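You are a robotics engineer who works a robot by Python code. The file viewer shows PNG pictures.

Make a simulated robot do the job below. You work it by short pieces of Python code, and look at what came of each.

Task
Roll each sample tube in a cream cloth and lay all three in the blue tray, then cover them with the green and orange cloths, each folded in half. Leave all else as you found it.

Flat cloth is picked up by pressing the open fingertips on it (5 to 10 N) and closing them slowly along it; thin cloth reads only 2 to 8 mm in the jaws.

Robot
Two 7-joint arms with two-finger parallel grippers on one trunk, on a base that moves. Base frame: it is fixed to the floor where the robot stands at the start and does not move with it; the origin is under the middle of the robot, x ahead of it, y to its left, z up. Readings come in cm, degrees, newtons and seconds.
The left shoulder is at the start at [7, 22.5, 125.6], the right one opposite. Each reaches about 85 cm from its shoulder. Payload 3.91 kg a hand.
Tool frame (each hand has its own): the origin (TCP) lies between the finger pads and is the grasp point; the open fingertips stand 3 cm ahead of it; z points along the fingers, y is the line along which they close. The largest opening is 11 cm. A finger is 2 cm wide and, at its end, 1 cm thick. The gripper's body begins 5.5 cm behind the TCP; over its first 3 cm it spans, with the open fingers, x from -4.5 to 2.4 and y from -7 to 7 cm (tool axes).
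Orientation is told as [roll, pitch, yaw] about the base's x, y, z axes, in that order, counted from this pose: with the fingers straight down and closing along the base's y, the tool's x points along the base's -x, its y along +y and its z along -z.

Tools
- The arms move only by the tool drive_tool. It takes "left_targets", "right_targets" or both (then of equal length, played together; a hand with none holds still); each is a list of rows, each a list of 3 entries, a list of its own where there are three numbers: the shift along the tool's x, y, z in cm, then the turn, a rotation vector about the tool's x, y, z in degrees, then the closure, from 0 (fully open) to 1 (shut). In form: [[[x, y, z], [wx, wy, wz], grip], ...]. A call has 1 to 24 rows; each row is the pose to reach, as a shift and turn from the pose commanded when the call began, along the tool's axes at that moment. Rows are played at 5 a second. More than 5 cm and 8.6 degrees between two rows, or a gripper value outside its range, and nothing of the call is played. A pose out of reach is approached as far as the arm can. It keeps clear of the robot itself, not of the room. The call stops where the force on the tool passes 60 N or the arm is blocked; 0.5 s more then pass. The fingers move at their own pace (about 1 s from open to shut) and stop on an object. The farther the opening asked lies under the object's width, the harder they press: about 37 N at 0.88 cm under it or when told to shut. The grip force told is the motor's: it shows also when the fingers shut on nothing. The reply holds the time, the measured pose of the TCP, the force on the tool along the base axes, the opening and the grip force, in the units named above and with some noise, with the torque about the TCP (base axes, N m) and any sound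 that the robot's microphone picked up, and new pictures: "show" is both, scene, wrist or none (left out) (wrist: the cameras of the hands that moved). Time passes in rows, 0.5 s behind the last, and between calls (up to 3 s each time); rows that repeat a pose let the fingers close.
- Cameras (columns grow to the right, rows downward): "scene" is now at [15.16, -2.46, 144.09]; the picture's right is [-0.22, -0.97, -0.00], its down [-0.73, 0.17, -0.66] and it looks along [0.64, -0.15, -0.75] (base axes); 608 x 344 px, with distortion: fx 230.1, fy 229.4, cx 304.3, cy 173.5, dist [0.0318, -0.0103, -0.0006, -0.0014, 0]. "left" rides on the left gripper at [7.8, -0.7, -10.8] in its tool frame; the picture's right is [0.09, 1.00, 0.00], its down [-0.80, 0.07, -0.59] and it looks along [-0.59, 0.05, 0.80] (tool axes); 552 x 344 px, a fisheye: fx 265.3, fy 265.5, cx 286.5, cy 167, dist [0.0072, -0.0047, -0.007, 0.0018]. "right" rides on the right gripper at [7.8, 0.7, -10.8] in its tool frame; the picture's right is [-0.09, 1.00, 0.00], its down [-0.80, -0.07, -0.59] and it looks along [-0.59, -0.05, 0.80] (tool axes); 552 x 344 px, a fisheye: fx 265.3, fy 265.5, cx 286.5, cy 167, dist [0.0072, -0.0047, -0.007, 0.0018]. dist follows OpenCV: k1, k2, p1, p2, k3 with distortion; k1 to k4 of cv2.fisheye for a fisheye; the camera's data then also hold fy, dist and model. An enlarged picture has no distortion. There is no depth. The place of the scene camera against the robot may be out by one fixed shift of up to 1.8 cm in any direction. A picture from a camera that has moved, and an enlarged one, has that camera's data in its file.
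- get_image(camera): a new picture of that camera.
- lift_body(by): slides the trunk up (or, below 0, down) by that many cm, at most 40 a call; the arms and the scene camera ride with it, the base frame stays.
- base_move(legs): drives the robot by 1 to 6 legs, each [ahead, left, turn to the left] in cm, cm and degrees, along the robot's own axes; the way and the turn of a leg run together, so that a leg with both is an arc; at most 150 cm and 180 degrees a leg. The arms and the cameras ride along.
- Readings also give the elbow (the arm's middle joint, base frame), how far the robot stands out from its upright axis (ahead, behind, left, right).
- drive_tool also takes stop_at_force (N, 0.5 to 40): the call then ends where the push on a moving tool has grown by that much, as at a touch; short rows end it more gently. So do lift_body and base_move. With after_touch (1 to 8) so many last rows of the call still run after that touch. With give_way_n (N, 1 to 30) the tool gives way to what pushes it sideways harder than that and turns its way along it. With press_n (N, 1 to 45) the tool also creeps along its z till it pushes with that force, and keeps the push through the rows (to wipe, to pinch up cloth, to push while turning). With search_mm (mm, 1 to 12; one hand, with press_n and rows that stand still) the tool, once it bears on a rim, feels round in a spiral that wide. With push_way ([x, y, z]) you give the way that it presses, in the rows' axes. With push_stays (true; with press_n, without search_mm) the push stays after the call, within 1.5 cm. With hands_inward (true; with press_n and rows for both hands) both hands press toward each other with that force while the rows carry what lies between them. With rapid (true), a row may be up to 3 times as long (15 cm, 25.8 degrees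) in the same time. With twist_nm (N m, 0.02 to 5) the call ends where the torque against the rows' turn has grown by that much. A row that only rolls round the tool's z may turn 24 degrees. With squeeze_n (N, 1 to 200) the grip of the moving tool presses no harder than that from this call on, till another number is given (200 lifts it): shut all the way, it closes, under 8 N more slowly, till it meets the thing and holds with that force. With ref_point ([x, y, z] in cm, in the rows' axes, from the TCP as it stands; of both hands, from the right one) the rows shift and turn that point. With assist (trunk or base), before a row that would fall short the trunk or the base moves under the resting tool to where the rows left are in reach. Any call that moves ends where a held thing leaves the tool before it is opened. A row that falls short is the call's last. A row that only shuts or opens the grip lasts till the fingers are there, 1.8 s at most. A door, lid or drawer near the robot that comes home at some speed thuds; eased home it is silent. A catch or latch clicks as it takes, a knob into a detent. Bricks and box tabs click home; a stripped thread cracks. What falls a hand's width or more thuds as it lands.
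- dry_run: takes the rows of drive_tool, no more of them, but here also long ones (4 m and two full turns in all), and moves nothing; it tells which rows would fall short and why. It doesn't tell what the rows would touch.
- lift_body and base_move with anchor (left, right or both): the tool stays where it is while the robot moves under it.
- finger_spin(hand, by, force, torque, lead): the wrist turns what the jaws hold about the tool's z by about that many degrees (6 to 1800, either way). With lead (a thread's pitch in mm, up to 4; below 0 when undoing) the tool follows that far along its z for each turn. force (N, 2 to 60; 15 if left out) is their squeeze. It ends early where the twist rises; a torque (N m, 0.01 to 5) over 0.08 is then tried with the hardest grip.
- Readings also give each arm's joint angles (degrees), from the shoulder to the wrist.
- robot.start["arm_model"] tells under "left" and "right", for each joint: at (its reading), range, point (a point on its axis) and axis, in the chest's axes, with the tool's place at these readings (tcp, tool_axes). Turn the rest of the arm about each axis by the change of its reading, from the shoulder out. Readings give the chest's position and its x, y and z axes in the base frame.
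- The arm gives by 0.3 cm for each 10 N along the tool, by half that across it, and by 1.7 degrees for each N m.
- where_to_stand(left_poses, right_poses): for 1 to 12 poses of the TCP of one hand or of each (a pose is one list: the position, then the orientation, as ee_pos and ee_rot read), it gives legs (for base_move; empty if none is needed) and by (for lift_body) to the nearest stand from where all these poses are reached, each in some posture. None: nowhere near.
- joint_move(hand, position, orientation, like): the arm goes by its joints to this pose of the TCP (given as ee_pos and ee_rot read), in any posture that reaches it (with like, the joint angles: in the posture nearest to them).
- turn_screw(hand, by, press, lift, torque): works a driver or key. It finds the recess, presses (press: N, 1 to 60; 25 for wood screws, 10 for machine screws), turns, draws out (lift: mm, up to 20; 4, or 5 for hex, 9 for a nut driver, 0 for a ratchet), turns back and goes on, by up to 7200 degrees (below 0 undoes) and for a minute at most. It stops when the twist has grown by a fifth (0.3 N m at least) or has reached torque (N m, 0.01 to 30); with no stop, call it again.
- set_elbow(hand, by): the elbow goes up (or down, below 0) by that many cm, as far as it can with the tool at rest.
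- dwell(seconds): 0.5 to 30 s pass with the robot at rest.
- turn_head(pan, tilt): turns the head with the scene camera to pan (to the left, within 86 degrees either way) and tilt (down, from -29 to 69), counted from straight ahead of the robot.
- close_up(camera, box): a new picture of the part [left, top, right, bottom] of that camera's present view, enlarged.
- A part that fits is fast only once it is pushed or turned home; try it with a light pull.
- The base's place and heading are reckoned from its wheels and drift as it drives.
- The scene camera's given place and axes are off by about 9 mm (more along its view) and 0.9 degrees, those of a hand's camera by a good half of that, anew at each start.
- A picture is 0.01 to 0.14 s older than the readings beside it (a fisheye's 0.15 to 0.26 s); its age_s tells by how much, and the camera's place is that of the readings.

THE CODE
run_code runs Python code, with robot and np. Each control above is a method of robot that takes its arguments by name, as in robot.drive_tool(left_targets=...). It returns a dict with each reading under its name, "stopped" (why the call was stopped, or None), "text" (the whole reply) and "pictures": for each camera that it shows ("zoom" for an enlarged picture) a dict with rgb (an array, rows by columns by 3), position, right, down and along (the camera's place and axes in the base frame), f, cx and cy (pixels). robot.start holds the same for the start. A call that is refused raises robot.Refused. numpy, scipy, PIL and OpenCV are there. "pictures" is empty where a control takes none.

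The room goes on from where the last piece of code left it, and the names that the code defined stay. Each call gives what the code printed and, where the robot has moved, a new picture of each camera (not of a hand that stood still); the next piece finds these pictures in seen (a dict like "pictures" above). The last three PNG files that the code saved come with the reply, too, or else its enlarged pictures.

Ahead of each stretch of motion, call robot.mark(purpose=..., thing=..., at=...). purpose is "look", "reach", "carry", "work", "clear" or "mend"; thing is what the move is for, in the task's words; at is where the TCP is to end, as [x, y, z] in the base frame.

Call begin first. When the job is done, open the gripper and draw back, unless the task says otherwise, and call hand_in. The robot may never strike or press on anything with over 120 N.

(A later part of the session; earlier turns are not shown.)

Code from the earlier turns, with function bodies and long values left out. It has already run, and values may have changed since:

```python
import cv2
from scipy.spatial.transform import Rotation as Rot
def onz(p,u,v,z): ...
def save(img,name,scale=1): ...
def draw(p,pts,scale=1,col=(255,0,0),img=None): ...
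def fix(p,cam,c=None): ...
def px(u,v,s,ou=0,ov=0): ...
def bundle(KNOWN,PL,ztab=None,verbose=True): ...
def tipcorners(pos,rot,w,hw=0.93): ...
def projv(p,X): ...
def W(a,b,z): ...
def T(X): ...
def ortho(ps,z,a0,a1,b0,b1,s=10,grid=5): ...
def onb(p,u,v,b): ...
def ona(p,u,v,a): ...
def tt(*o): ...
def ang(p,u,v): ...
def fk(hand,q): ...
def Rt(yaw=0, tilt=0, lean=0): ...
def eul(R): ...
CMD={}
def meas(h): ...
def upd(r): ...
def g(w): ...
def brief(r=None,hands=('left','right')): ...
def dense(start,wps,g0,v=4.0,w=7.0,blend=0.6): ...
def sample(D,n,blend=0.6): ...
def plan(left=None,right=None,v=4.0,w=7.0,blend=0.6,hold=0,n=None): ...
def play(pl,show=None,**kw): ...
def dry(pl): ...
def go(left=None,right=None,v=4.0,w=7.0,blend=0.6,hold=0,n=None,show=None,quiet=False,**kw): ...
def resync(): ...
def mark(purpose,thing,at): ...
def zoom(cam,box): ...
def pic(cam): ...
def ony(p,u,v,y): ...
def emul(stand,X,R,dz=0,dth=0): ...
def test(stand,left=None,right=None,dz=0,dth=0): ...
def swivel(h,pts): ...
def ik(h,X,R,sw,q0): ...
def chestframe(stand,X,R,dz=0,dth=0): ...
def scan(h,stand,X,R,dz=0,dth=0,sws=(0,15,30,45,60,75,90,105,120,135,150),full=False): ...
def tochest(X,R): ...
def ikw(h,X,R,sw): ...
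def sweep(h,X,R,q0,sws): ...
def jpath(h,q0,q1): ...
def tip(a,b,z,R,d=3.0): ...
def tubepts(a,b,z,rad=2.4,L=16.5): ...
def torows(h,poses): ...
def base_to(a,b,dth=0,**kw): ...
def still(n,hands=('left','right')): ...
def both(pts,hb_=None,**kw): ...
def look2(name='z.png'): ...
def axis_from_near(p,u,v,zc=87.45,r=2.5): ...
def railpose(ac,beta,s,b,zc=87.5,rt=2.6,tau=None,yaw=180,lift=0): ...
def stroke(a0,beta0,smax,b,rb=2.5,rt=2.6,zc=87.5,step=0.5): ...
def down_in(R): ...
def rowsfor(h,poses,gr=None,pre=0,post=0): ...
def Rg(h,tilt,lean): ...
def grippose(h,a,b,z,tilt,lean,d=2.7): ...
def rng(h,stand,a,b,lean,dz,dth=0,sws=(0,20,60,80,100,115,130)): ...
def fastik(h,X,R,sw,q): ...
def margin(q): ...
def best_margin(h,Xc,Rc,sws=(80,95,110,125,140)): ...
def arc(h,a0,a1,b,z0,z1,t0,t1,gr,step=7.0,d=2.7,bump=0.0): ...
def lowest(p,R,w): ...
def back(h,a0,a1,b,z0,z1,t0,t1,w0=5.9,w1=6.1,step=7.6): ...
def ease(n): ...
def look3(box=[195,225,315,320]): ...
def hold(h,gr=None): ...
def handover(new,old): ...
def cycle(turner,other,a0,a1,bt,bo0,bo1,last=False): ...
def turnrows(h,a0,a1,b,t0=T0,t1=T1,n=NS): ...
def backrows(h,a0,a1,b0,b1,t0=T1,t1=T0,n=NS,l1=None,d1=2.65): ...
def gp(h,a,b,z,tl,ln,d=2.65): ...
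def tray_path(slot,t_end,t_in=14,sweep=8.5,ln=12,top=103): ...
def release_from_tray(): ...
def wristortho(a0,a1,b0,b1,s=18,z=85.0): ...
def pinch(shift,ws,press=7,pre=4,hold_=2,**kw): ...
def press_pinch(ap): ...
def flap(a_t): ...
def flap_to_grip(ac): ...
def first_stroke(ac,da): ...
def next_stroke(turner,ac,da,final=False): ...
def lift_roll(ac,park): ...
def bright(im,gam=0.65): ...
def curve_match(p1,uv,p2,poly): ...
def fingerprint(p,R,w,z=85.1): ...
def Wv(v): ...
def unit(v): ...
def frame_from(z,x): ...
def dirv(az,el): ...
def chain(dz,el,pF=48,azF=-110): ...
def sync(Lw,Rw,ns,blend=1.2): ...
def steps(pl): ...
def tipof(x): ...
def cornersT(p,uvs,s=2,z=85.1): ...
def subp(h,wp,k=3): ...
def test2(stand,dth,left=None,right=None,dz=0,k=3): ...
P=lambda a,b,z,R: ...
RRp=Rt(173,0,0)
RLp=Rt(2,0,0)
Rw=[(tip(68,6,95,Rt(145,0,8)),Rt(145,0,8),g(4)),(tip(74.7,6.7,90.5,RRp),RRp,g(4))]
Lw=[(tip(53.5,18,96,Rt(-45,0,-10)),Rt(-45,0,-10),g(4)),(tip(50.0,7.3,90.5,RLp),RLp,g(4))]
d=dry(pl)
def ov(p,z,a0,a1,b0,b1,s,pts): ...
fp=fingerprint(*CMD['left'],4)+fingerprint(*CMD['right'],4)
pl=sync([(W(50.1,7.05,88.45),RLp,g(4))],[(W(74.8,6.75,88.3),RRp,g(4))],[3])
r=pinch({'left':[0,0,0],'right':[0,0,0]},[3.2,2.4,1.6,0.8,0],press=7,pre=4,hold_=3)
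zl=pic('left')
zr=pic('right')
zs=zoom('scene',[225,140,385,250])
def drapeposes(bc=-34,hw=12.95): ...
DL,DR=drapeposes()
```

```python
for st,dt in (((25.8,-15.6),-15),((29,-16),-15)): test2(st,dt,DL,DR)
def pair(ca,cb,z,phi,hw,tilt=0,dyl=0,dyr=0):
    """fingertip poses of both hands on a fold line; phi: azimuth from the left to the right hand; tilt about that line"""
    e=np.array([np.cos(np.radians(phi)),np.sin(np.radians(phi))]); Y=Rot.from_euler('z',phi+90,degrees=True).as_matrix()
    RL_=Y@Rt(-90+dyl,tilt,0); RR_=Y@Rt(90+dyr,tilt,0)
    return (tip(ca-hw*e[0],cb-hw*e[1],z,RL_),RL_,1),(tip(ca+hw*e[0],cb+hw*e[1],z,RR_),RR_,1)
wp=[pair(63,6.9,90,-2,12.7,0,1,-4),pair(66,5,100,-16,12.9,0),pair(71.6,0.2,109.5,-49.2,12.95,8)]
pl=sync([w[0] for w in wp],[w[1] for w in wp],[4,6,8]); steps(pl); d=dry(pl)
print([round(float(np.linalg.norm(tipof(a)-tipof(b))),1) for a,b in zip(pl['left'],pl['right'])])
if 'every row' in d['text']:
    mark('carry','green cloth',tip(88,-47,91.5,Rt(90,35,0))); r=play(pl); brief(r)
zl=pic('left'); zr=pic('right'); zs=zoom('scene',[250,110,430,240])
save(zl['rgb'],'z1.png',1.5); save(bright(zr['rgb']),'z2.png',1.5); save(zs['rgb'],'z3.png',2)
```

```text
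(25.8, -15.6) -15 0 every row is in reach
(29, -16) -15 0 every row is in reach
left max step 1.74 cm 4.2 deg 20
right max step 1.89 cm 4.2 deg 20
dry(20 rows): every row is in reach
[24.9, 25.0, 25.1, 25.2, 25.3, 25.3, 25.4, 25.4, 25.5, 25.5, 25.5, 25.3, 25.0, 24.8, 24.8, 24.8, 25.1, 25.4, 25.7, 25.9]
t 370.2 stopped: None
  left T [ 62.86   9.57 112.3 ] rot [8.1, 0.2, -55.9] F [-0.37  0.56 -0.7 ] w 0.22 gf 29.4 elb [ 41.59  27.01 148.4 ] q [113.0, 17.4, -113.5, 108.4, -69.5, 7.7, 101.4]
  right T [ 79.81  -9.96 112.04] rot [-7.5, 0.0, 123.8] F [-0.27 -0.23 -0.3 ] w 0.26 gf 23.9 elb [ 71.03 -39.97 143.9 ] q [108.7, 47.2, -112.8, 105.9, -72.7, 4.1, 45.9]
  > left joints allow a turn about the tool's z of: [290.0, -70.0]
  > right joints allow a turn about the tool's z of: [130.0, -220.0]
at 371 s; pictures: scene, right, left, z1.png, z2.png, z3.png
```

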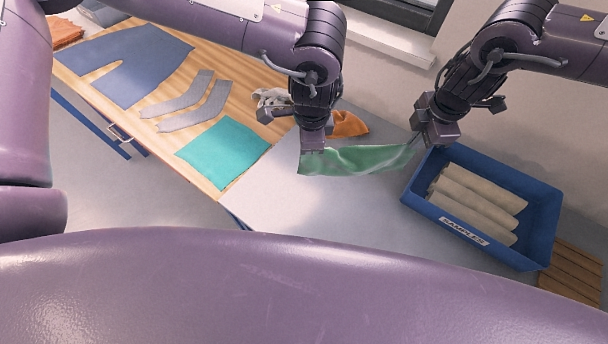

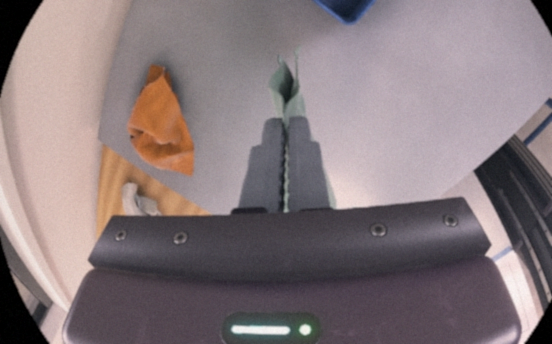

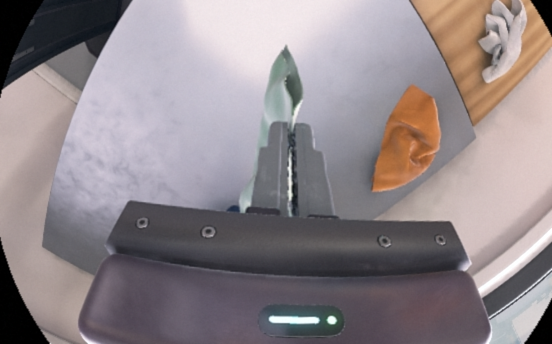

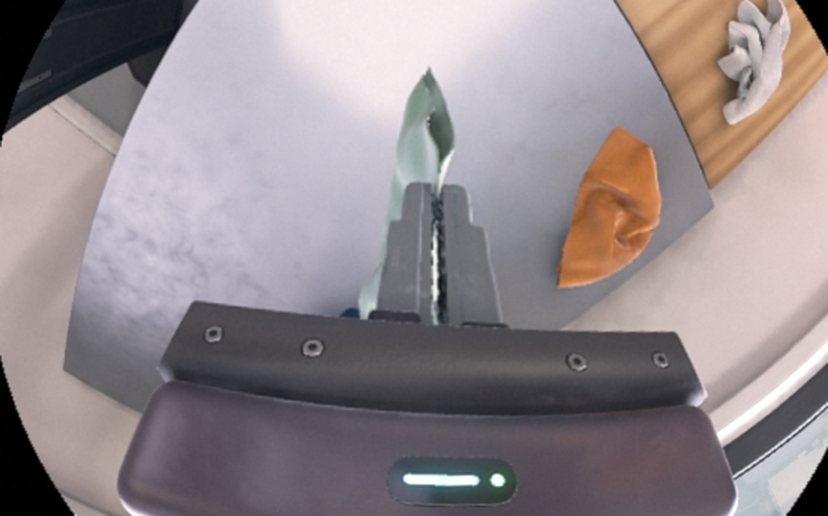

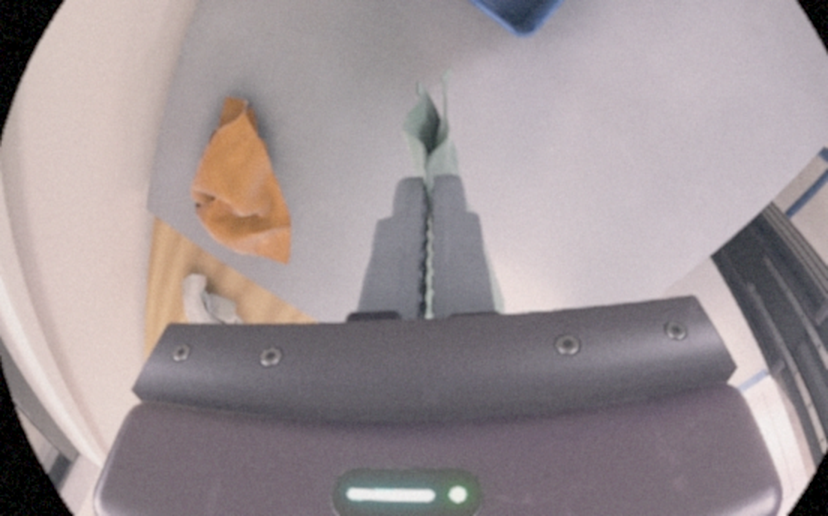

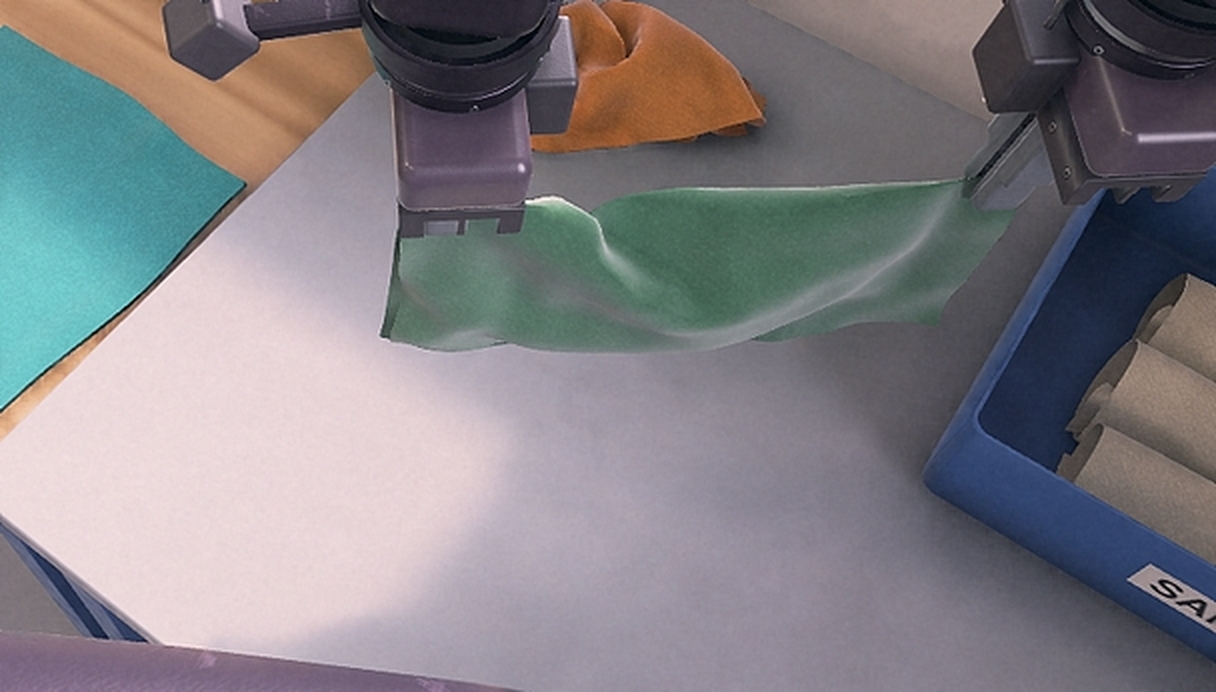

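```python
if test2((30,-15),-10,DL,DR):
    r=base_to(30,-15,-10)
    print(tipof(CMD['left']),tipof(CMD['right']))
zs=zoom('scene',[270,100,450,230]); zl=zoom('left',[230,20,350,140]); zr=zoom('right',[230,20,350,140])
save(bright(zs['rgb'],0.8),'z3.png',2); save(np.hstack([zl['rgb'],bright(zr['rgb'])]),'z1.png')
```

```text
(30, -15) -10 0 every row is in reach
t 372.9 stopped: None
  left T [ 74.68 -18.78 112.26] rot [8.1, 0.1, -95.2] F [ 0.73 -1.02  0.  ] w 0.22 gf 28.9 elb [ 69.32   8.17 148.4 ] q [113.0, 17.5, -113.6, 108.6, -69.5, 7.5, 101.4]
  right T [ 75.42 -44.67 112.09] rot [-7.5, 0.1, 84.5] F [-1.13  0.17 -0.1 ] w 0.22 gf 23.2 elb [ 49.64 -62.46 144.  ] q [108.8, 47.2, -112.8, 105.9, -72.8, 4.1, 45.9]
base [ 29.99 -14.71   0.  ] -10.7
[ 75.1  -18.76 109.29] [ 75.81 -44.67 109.12]
at 374 s; pictures: scene, right, left, z3.png, z1.png
```

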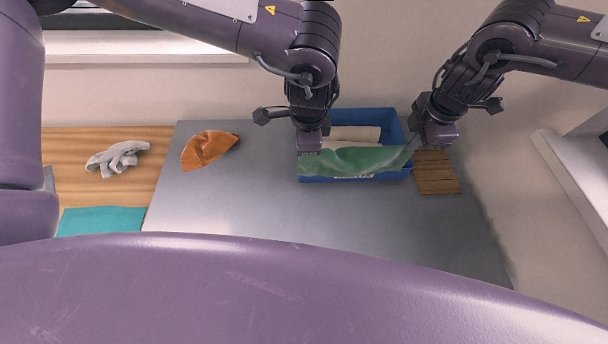

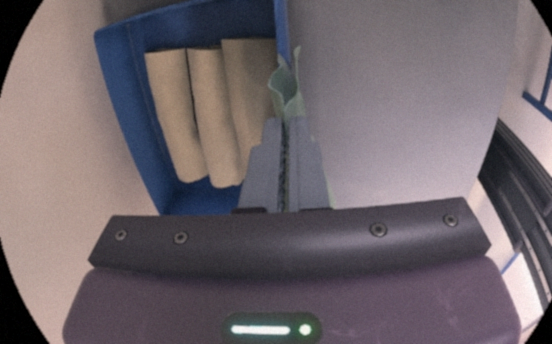

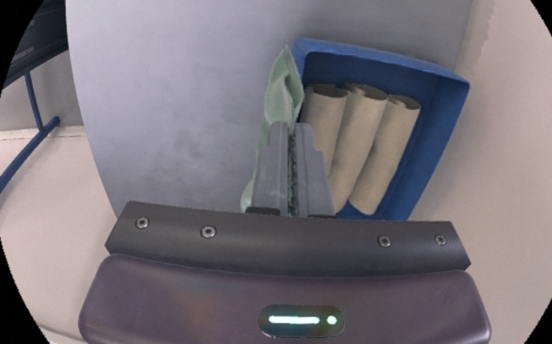

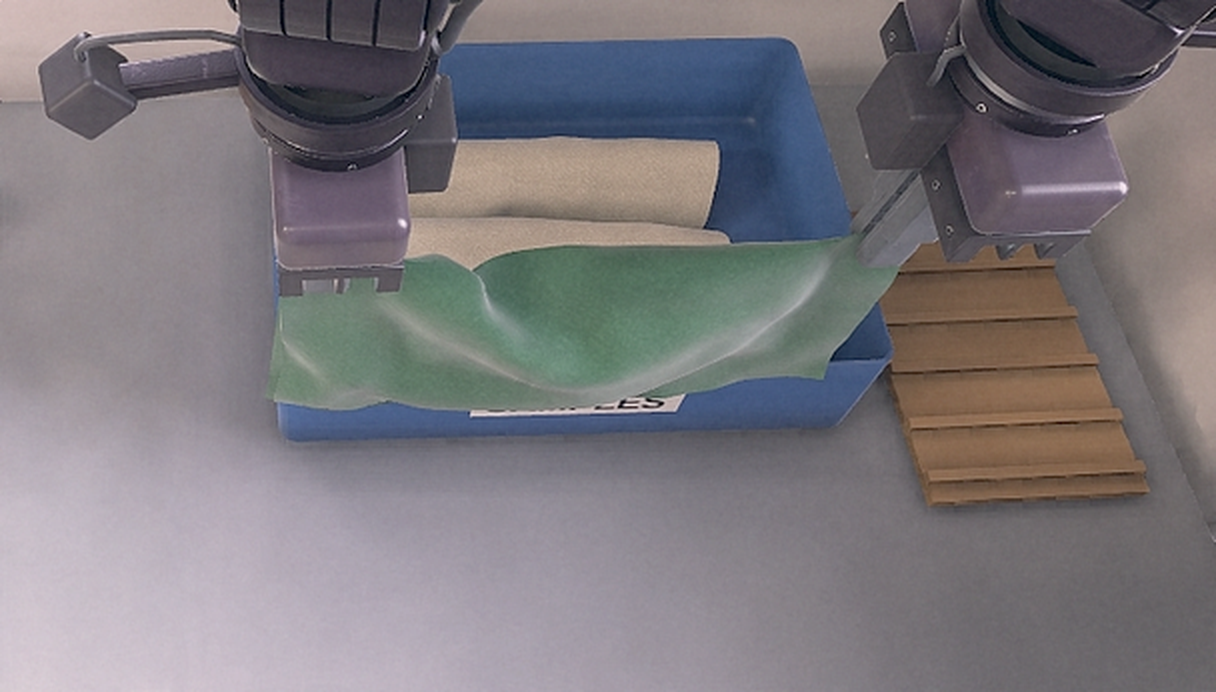

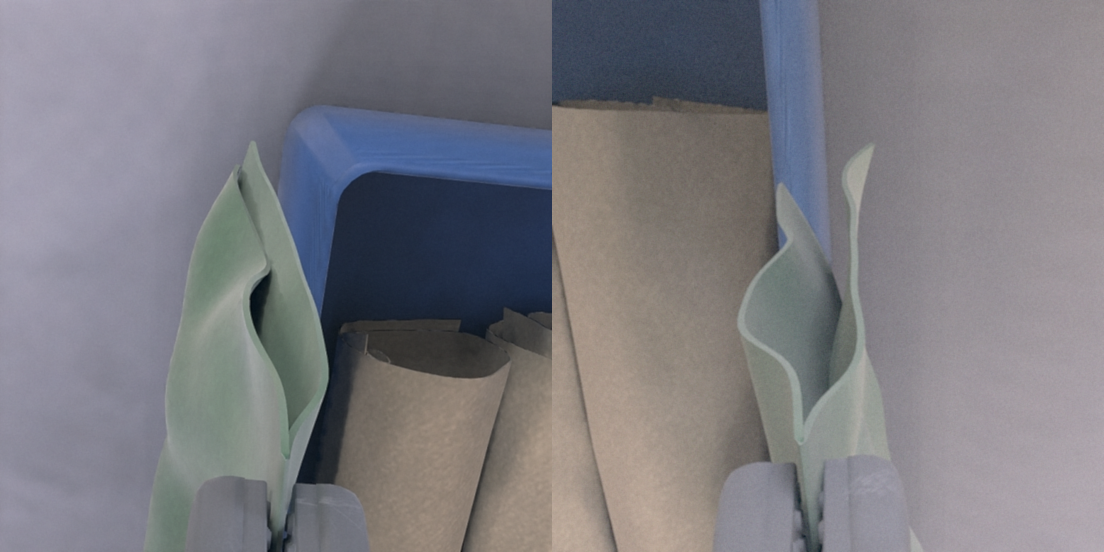

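```python
for nm,u,v,z in (('rim near right',888,358,93.2),('rim far right',797,40,93.2),('rim far',600,40,93.2),('foot near left',283,441,85),('foot near right',838,428,85),('far roll right end',719,145,89),('far roll top',560,137,89.3),('wall foot',150,100,85)):
    print(nm,T(onz(zs,*px(u,v,2),z)))
print('left cam rim corner',T(onz(zl,325,125,93.2)), 'outer', T(onz(zl,305,112,93.2)))
save(ortho([zs],93.2,72,110,-58,-10,s=20),'o1.png')
```

```text
rim near right [ 79.07 -52.76  93.2 ]
rim far right [105.01 -53.27  93.2 ]
rim far [105.38 -39.46  93.2 ]
foot near left [ 78.83 -16.63  85.  ]
foot near right [ 78.67 -52.8   85.  ]
far roll right end [ 99.27 -47.88  89.  ]
far roll top [100.05 -36.66  89.3 ]
wall foot [108.31  -7.14  85.  ]
left cam rim corner [ 78.38 -15.63  93.2 ] outer [ 77.81 -15.38  93.2 ]
at 374 s; pictures: o1.png
```

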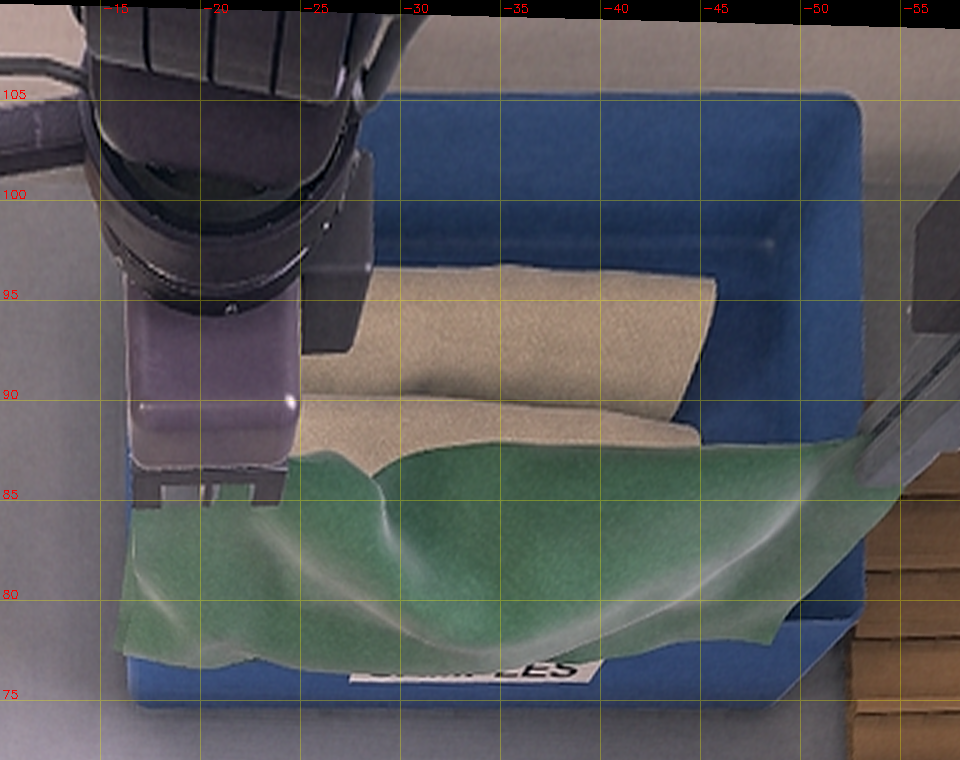

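```python
bc=-34.8
wp=[pair(88,-33.6,109.5,-90,13.05,22),pair(100,bc,107,-90,13.2,35)]
pl=sync([w[0] for w in wp],[w[1] for w in wp],[6,7]); steps(pl); d=dry(pl)
if 'every row' in d['text']:
    r=play(pl); brief(r)
zs=zoom('scene',[270,60,430,190]); zl=zoom('left',[170,0,390,200]); zr=zoom('right',[180,0,400,200])
save(bright(zs['rgb'],0.8),'z3.png',2); save(bright(zl['rgb'],0.8),'z1.png',1.6); save(bright(zr['rgb']),'z2.png',1.6)
```

```text
left max step 2.02 cm 2.3 deg 15
right max step 1.91 cm 2.4 deg 15
dry(15 rows): every row is in reach
t 377.9 stopped: None
  left T [ 98.28 -21.72 109.41] rot [34.9, 0.1, -96.9] F [-0.58 -0.17  0.9 ] w 0.26 gf 29.0 elb [ 70.49   1.76 143.1 ] q [102.6, 5.4, -124.1, 68.5, -54.7, -10.9, 76.4]
  right T [ 98.29 -48.09 109.48] rot [-35.0, 0.0, 83.3] F [-2.39 -0.18  1.4 ] w 0.26 gf 23.5 elb [ 56.44 -56.92 139.3 ] q [95.2, 31.4, -112.7, 66.8, -41.8, -4.5, 27.6]
  > left joints allow a turn about the tool's z of: [260.0, -280.0]
  > right joints allow a turn about the tool's z of: [310.0, -220.0]
at 378 s; pictures: scene, right, left, z3.png, z1.png, z2.png
```

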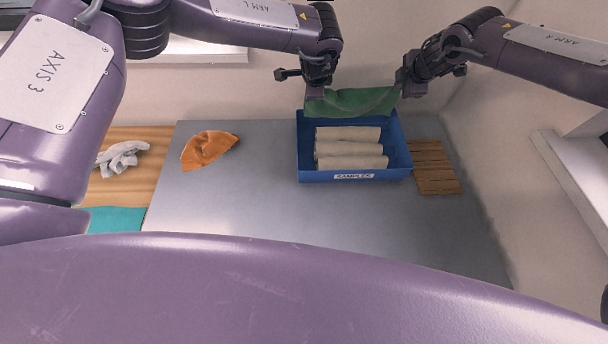

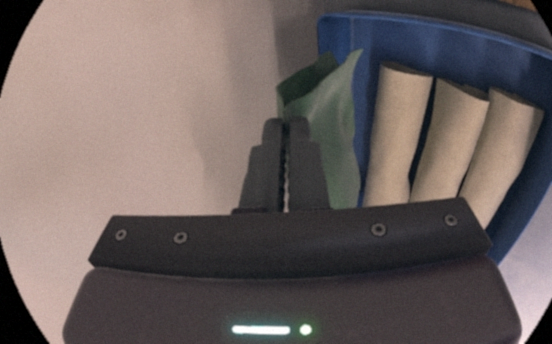

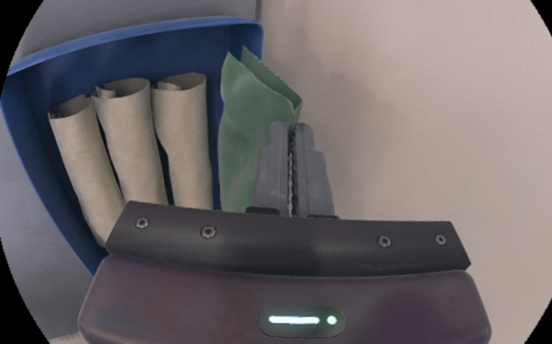

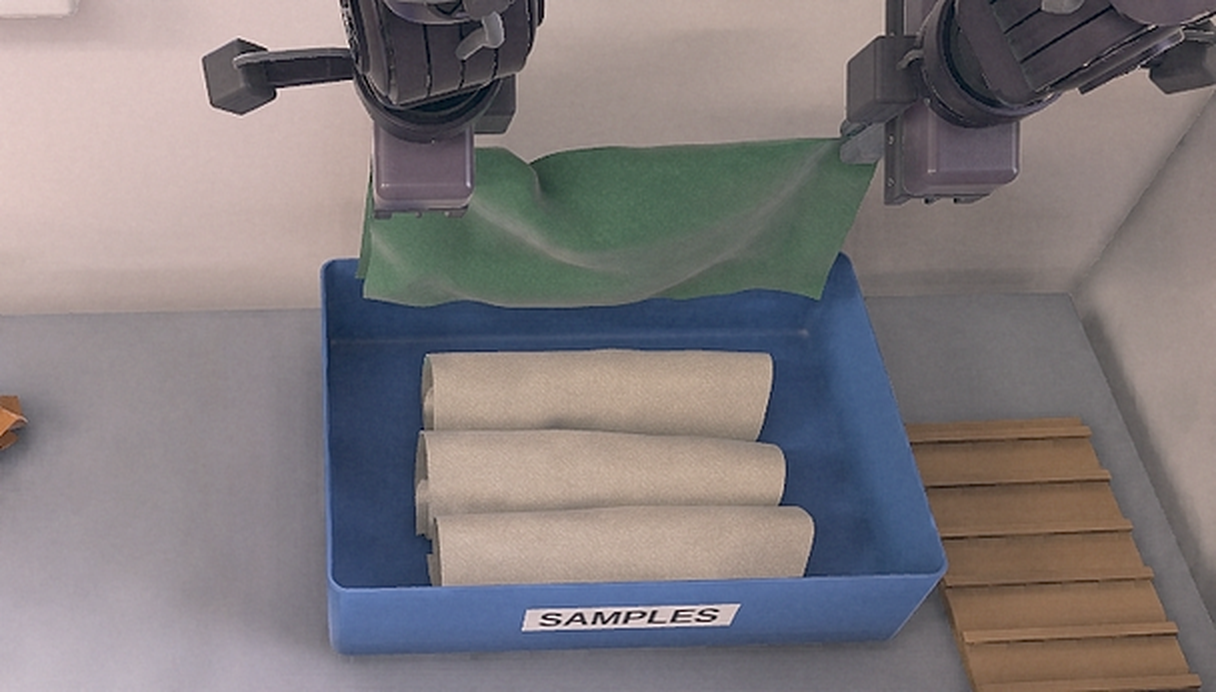

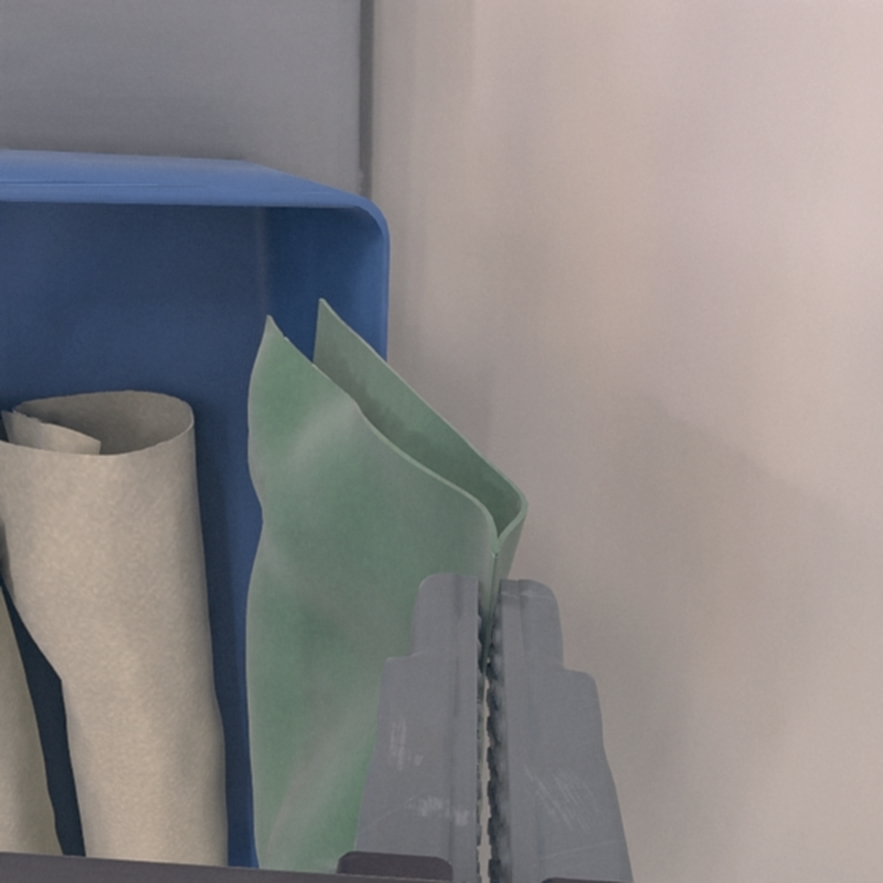

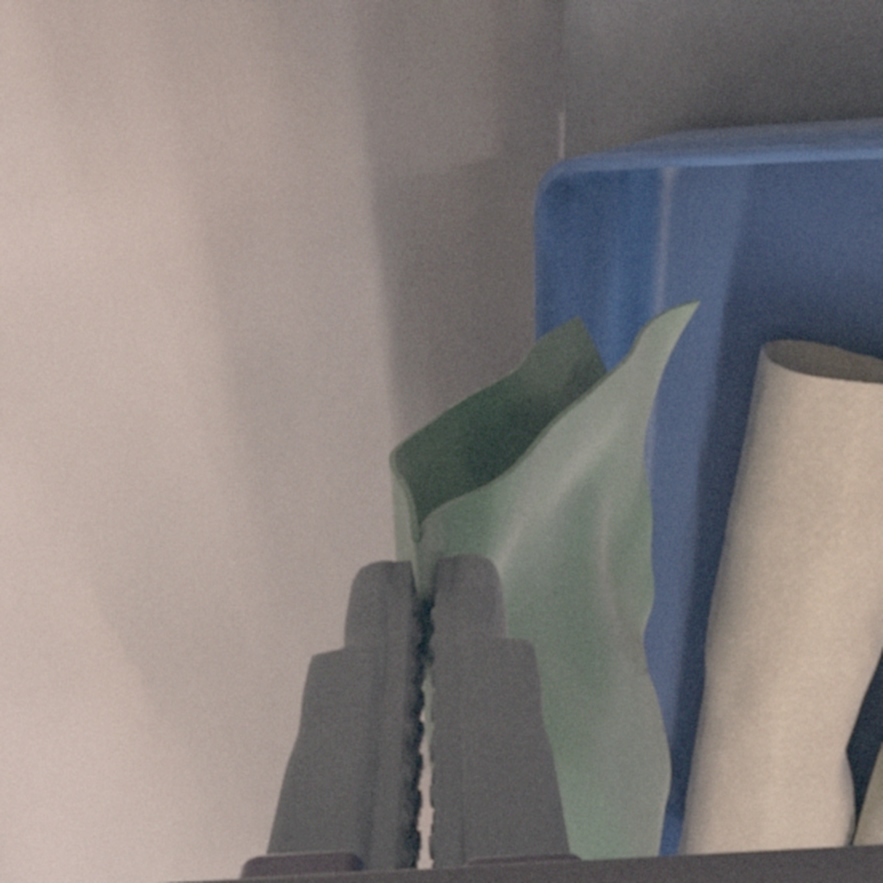

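```python
print('L near',tt((zs,*px(364,297,2)),(zl,*px(269,315,1.6))))
print('L far',tt((zs,*px(357,277,2)),(zl,*px(321,298,1.6))))
print('R near',tt((zs,*px(820,298,2)),(zr,*px(700,301,1.6))))
print('mid bottom',curve_match(zs,px(590,305,2),zl,[px(u,v,1.6) for u,v in [(262,520),(248,620),(247,720),(257,860)]]))
print('R far (z94)',T(onz(zr,*px(580,318,1.6),94.5)))
print('far roll L',T(onz(zl,*px(195,420,1.6),88)),T(onz(zl,*px(110,455,1.6),90.2)))
print('far roll R',T(onz(zr,*px(760,350,1.6),88)),T(onz(zr,*px(840,378,1.6),90.2)))
print('tray rim L far',T(onz(zl,*px(388,260,1.6),93.2)),'R',T(onz(zr,*px(536,240,1.6),93.2)))
save(ortho([zs],89.5,76,108,-56,-12,s=20),'o1.png')
```

```text
L near (array([102.12, -19.36,  92.82]), [0.06, 0.06])
L far (array([103.58, -18.91,  93.21]), [0.04, 0.04])
R near (array([100.82, -50.26,  93.14]), [0.02, 0.02])
mid bottom (array([100.06, -34.37,  93.82]), 0.09)
R far (z94) [103.63 -50.03  94.5 ]
far roll L [101.3  -23.77  88.  ] [ 97.8  -23.81  90.2 ]
far roll R [100.54 -47.85  88.  ] [ 97.56 -47.79  90.2 ]
tray rim L far [105.79 -18.    93.2 ] R [105.71 -51.73  93.2 ]
at 378 s; pictures: o1.png
```

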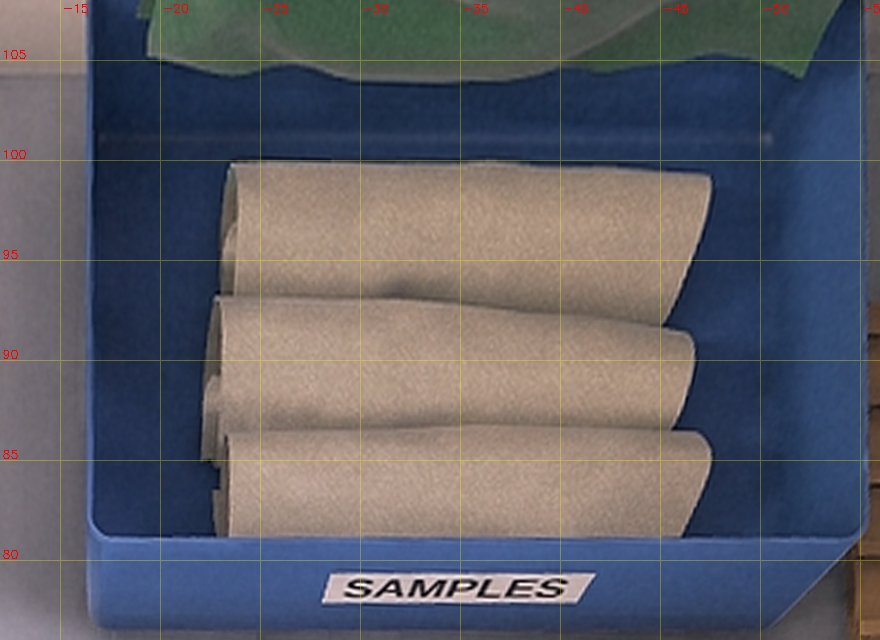

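```python
bc=-35.0; hw=13.3
wp=[pair(100.7,bc,102.5,-90,hw,35),pair(96.5,bc,100,-90,hw,36),pair(92.2,bc,96.2,-90,hw,37),pair(88.8,bc,91.5,-90,hw,38)]
pl=sync([w[0] for w in wp],[w[1] for w in wp],[4,4,4,4],blend=0.8); steps(pl); d=dry(pl)
if 'every row' in d['text']:
    r=play(pl); brief(r)
zs=zoom('scene',[280,85,430,200]); zl=pic('left'); zr=pic('right')
save(bright(zs['rgb'],0.8),'z3.png',2); save(bright(zl['rgb'],0.8),'z1.png',2); save(bright(zr['rgb']),'z2.png',2)
```

```text
left max step 1.44 cm 0.2 deg 18
right max step 1.44 cm 0.2 deg 18
dry(18 rows): every row is in reach
t 382.9 stopped: None
  left T [ 86.96 -21.79  93.87] rot [37.8, -0.2, -96.7] F [ 0.39 -1.57 -0.8 ] w 0.26 gf 28.9 elb [ 70.72   1.48 133.6 ] q [84.5, 4.9, -126.0, 78.4, -50.2, -36.5, 85.6]
  right T [ 86.97 -48.38  93.91] rot [-37.9, -0.2, 83.2] F [-0.15  0.39  1.1 ] w 0.26 gf 23.4 elb [ 51.72 -61.31 133.2 ] q [81.4, 43.1, -122.1, 84.2, -17.3, -21.0, 24.1]
  > left joints allow a turn about the tool's z of: [270.0, -260.0]
  > right joints allow a turn about the tool's z of: [280.0, -210.0]
at 384 s; pictures: scene, right, left, z3.png, z1.png, z2.png
```

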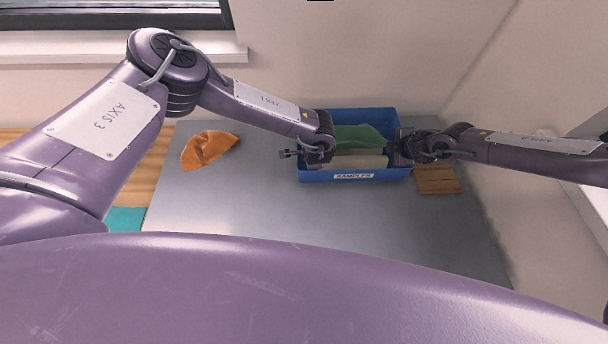

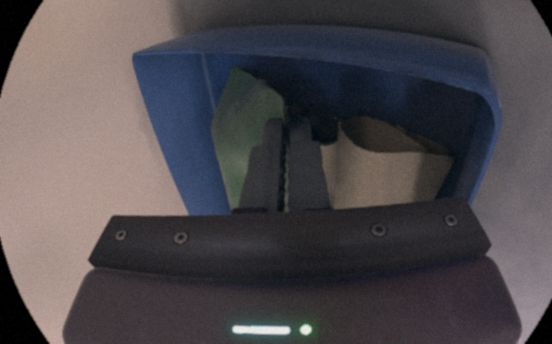

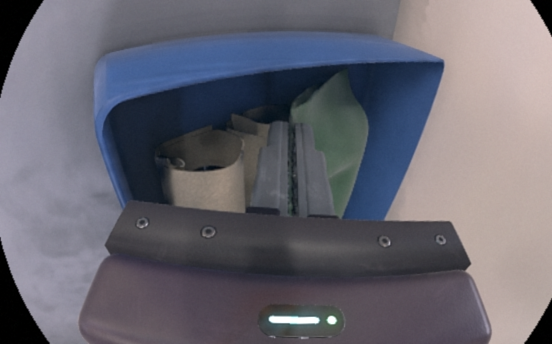

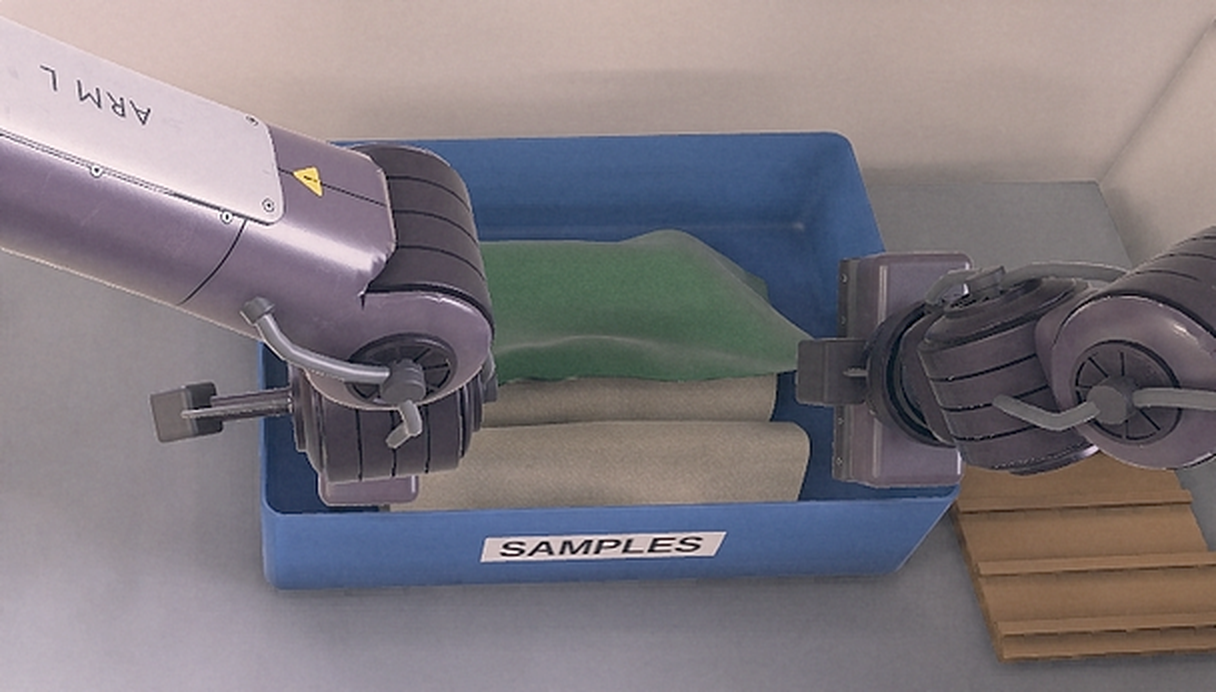

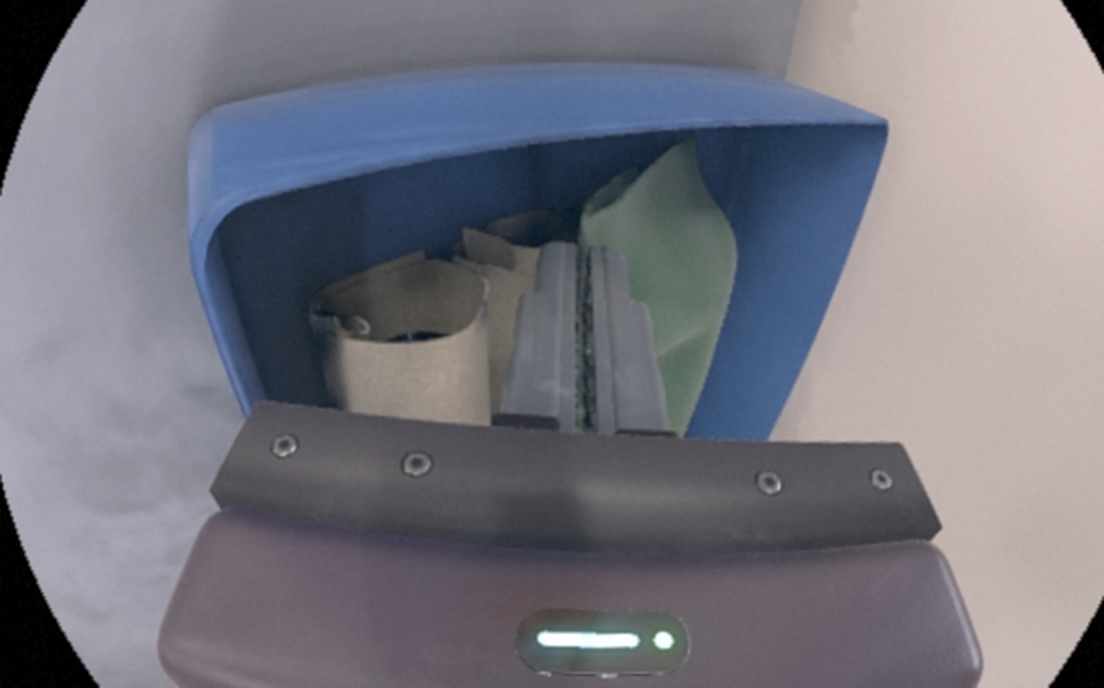

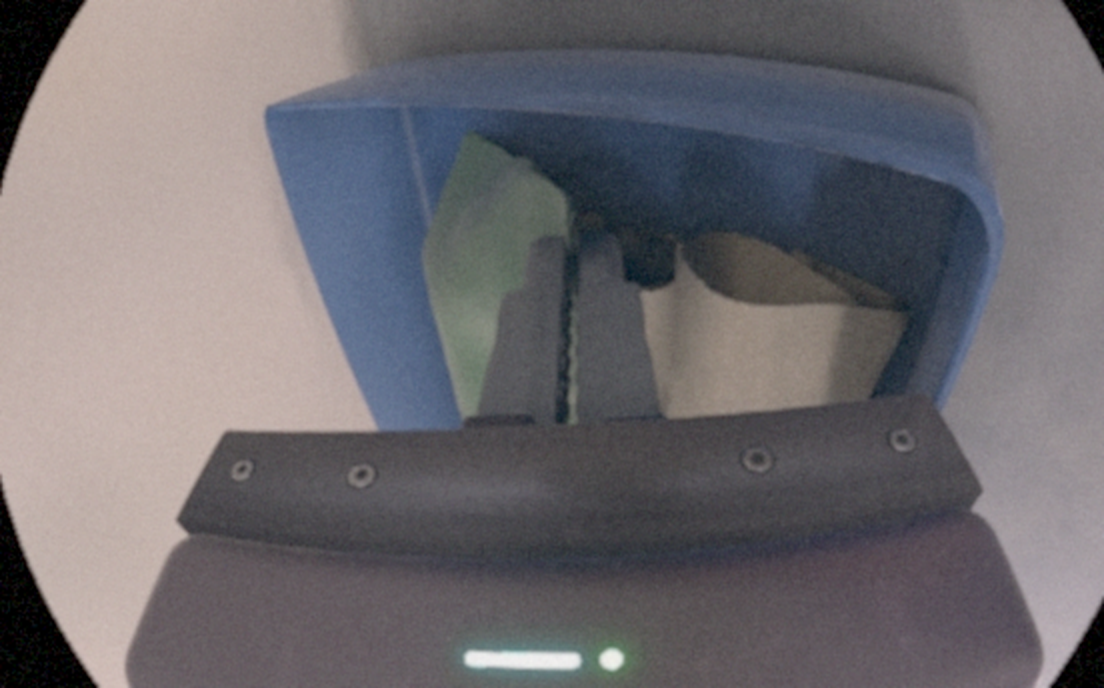

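```python
zl2=zoom('left',[270,50,400,220]); zr2=zoom('right',[190,50,320,220])
save(bright(zl2['rgb'],0.7),'z1.png',1.8); save(bright(zr2['rgb'],0.55),'z2.png',1.8)
save(ortho([zs],90.5,76,108,-56,-12,s=20),'o1.png')
for z in (86,88,90): print(z,'L corner',T(onz(zl,*px(690,138,2),z)),'R corner',T(onz(zr,*px(468,133,2),z)))
pS=[px(u,v,2) for u,v in [(480,242),(620,242),(665,229),(690,233),(765,280),(768,300)]]
for u,v in [(468,133),(445,190),(424,255),(440,340),(460,410)]: print((u,v),curve_match(zr,px(u,v,2),zs,pS))
```

```text
86 L corner [ 99.53 -19.86  86.  ] R corner [ 99.46 -49.93  86.  ]
88 L corner [ 97.02 -19.08  88.  ] R corner [ 97.01 -50.65  88.  ]
90 L corner [ 94.5 -18.3  90. ] R corner [ 94.57 -51.37  90.  ]
(468, 133) (array([113.79, -45.7 ,  74.29]), 0.01)
(445, 190) (array([107.36, -44.53,  82.26]), 0.01)
(424, 255) (array([101.78, -43.98,  88.34]), 0.19)
(440, 340) (array([ 93.73, -45.12,  93.66]), 0.02)
(460, 410) (array([ 99.26, -36.07,  90.47]), 0.02)
at 384 s; pictures: z1.png, z2.png, o1.png
```

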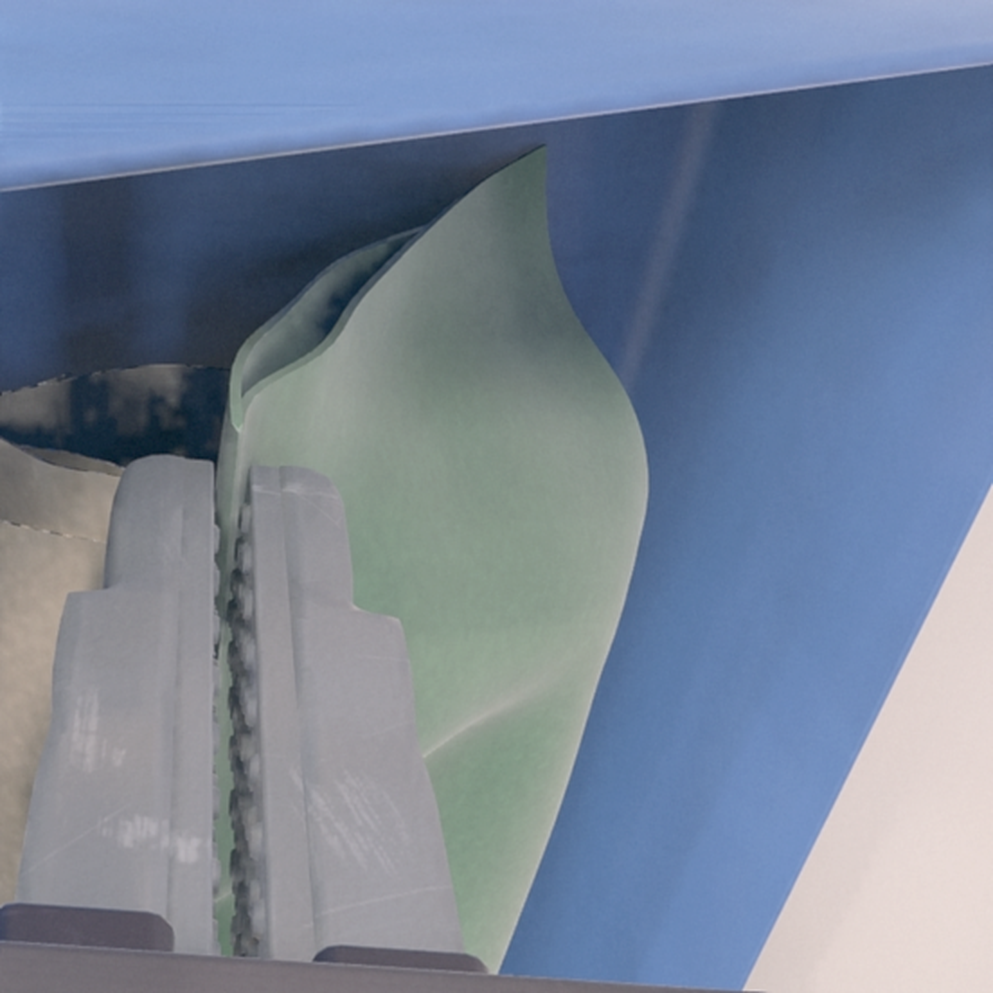

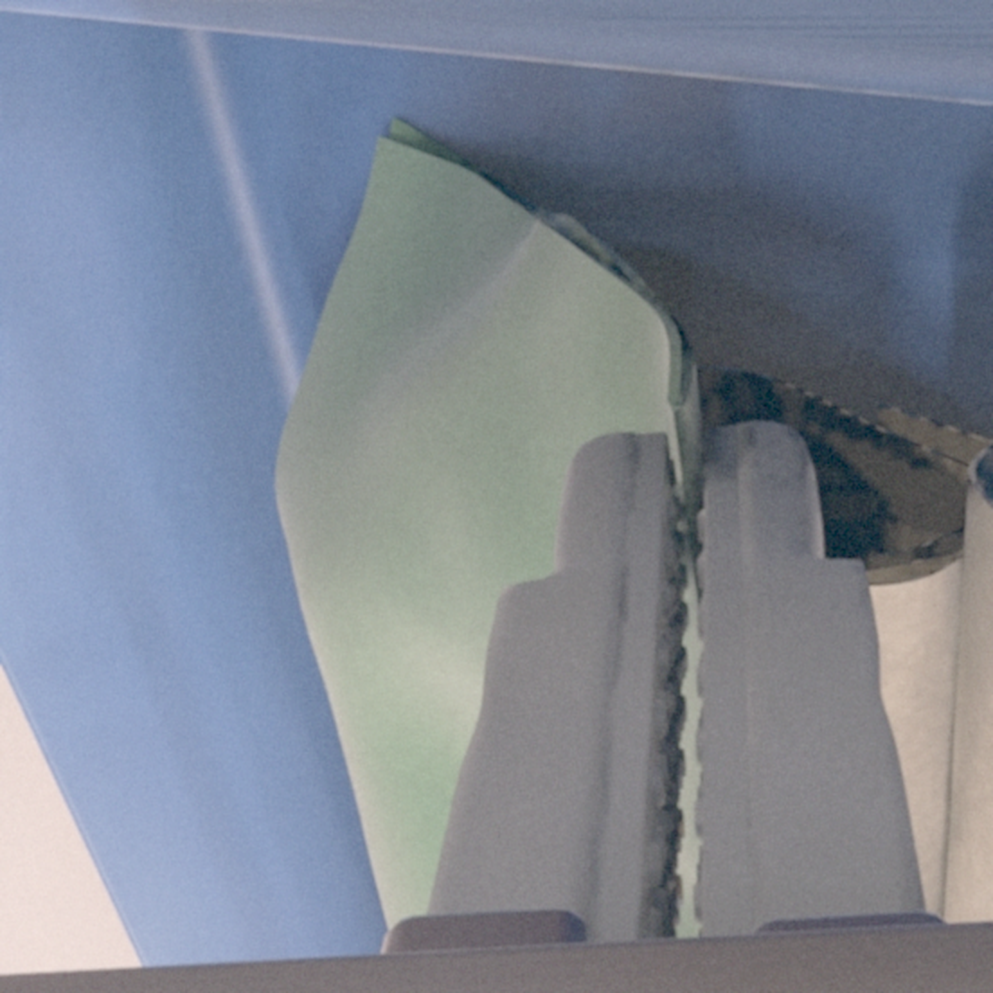

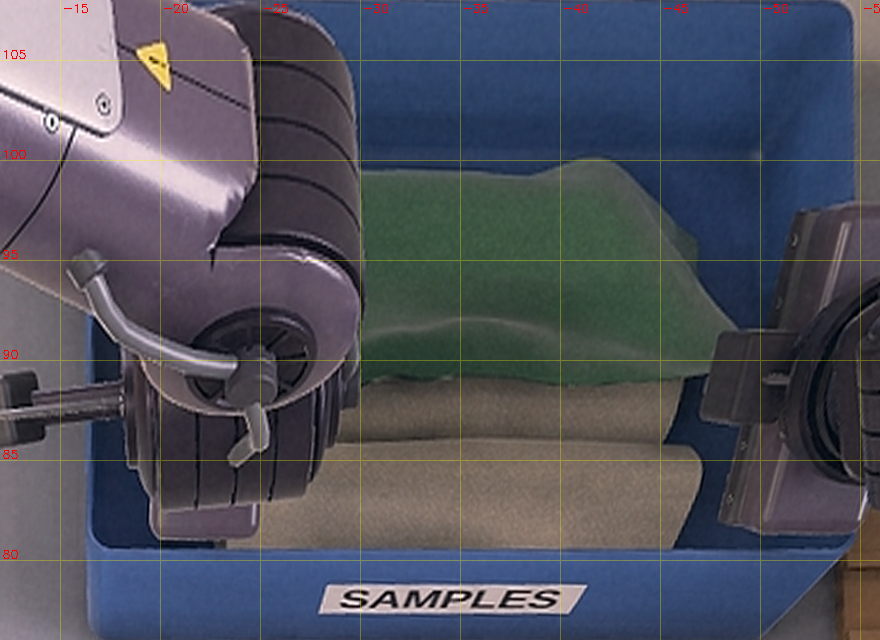

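```python
w0=pair(87.5,bc,91.2,-90,hw,38)
pl=sync([w0[0]],[w0[1]],[1]); r=play(pl)
mark('clear','green cloth',tip(80,-48,103,Rt(90,25,0)))
r=play({'left':[(w0[0][0],w0[0][1],g(2.0))],'right':[(w0[1][0],w0[1][1],g(2.0))]}); brief(r)
w1=pair(84.8,bc,94.2,-90,hw,38); w2=pair(80,bc,103,-90,hw+1,25)
G=lambda w,x:(w[0],w[1],g(x))
pl=sync([G(w1[0],2),G(w2[0],2.5)],[G(w1[1],2),G(w2[1],2.5)],[4,5]); steps(pl); r=play(pl); brief(r)
zs=zoom('scene',[280,85,430,200]); zl=pic('left'); zr=pic('right')
save(bright(zs['rgb'],0.8),'z3.png',2); save(bright(zl['rgb'],0.8),'z1.png',2); save(bright(zr['rgb']),'z2.png',2)
```

```text
t 385.9 stopped: None
  left T [ 85.72 -21.75  93.58] rot [37.8, -0.1, -96.7] F [-0.35  0.36  1.1 ] w 2.04 gf 0.1 elb [ 70.72   1.48 133.3 ] q [83.9, 5.0, -125.6, 80.0, -51.3, -38.1, 87.0]
  right T [ 85.7  -48.28  93.56] rot [-38.3, -0.2, 83.2] F [0.03 0.61 2.1 ] w 2.04 gf 0.1 elb [ 50.99 -61.9  133.  ] q [80.8, 44.8, -122.6, 86.8, -15.6, -22.7, 23.2]
  > left joints allow a turn about the tool's z of: [270.0, -260.0]
  > right joints allow a turn about the tool's z of: [280.0, -210.0]
left max step 1.98 cm 2.5 deg 11
right max step 1.98 cm 2.5 deg 11
t 388.8 stopped: None
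  left T [ 78.8  -20.74 105.77] rot [25.3, 0.2, -97.0] F [-1.18 -0.24  0.7 ] w 2.44 gf 0.0 elb [ 71.14   5.56 141.2 ] q [98.4, 13.1, -112.8, 102.4, -72.1, -21.6, 99.4]
  right T [ 78.71 -49.4  105.72] rot [-25.4, -0.1, 83.2] F [-0.23  0.27  0.1 ] w 2.37 gf 0.1 elb [ 45.57 -65.46 140.  ] q [101.1, 57.8, -118.9, 107.3, -48.8, -15.3, 34.5]
  > left joints allow a turn about the tool's z of: [290.0, -80.0]
  > right joints allow a turn about the tool's z of: [140.0, -210.0]
at 389 s; pictures: scene, right, left, z3.png, z1.png, z2.png
```

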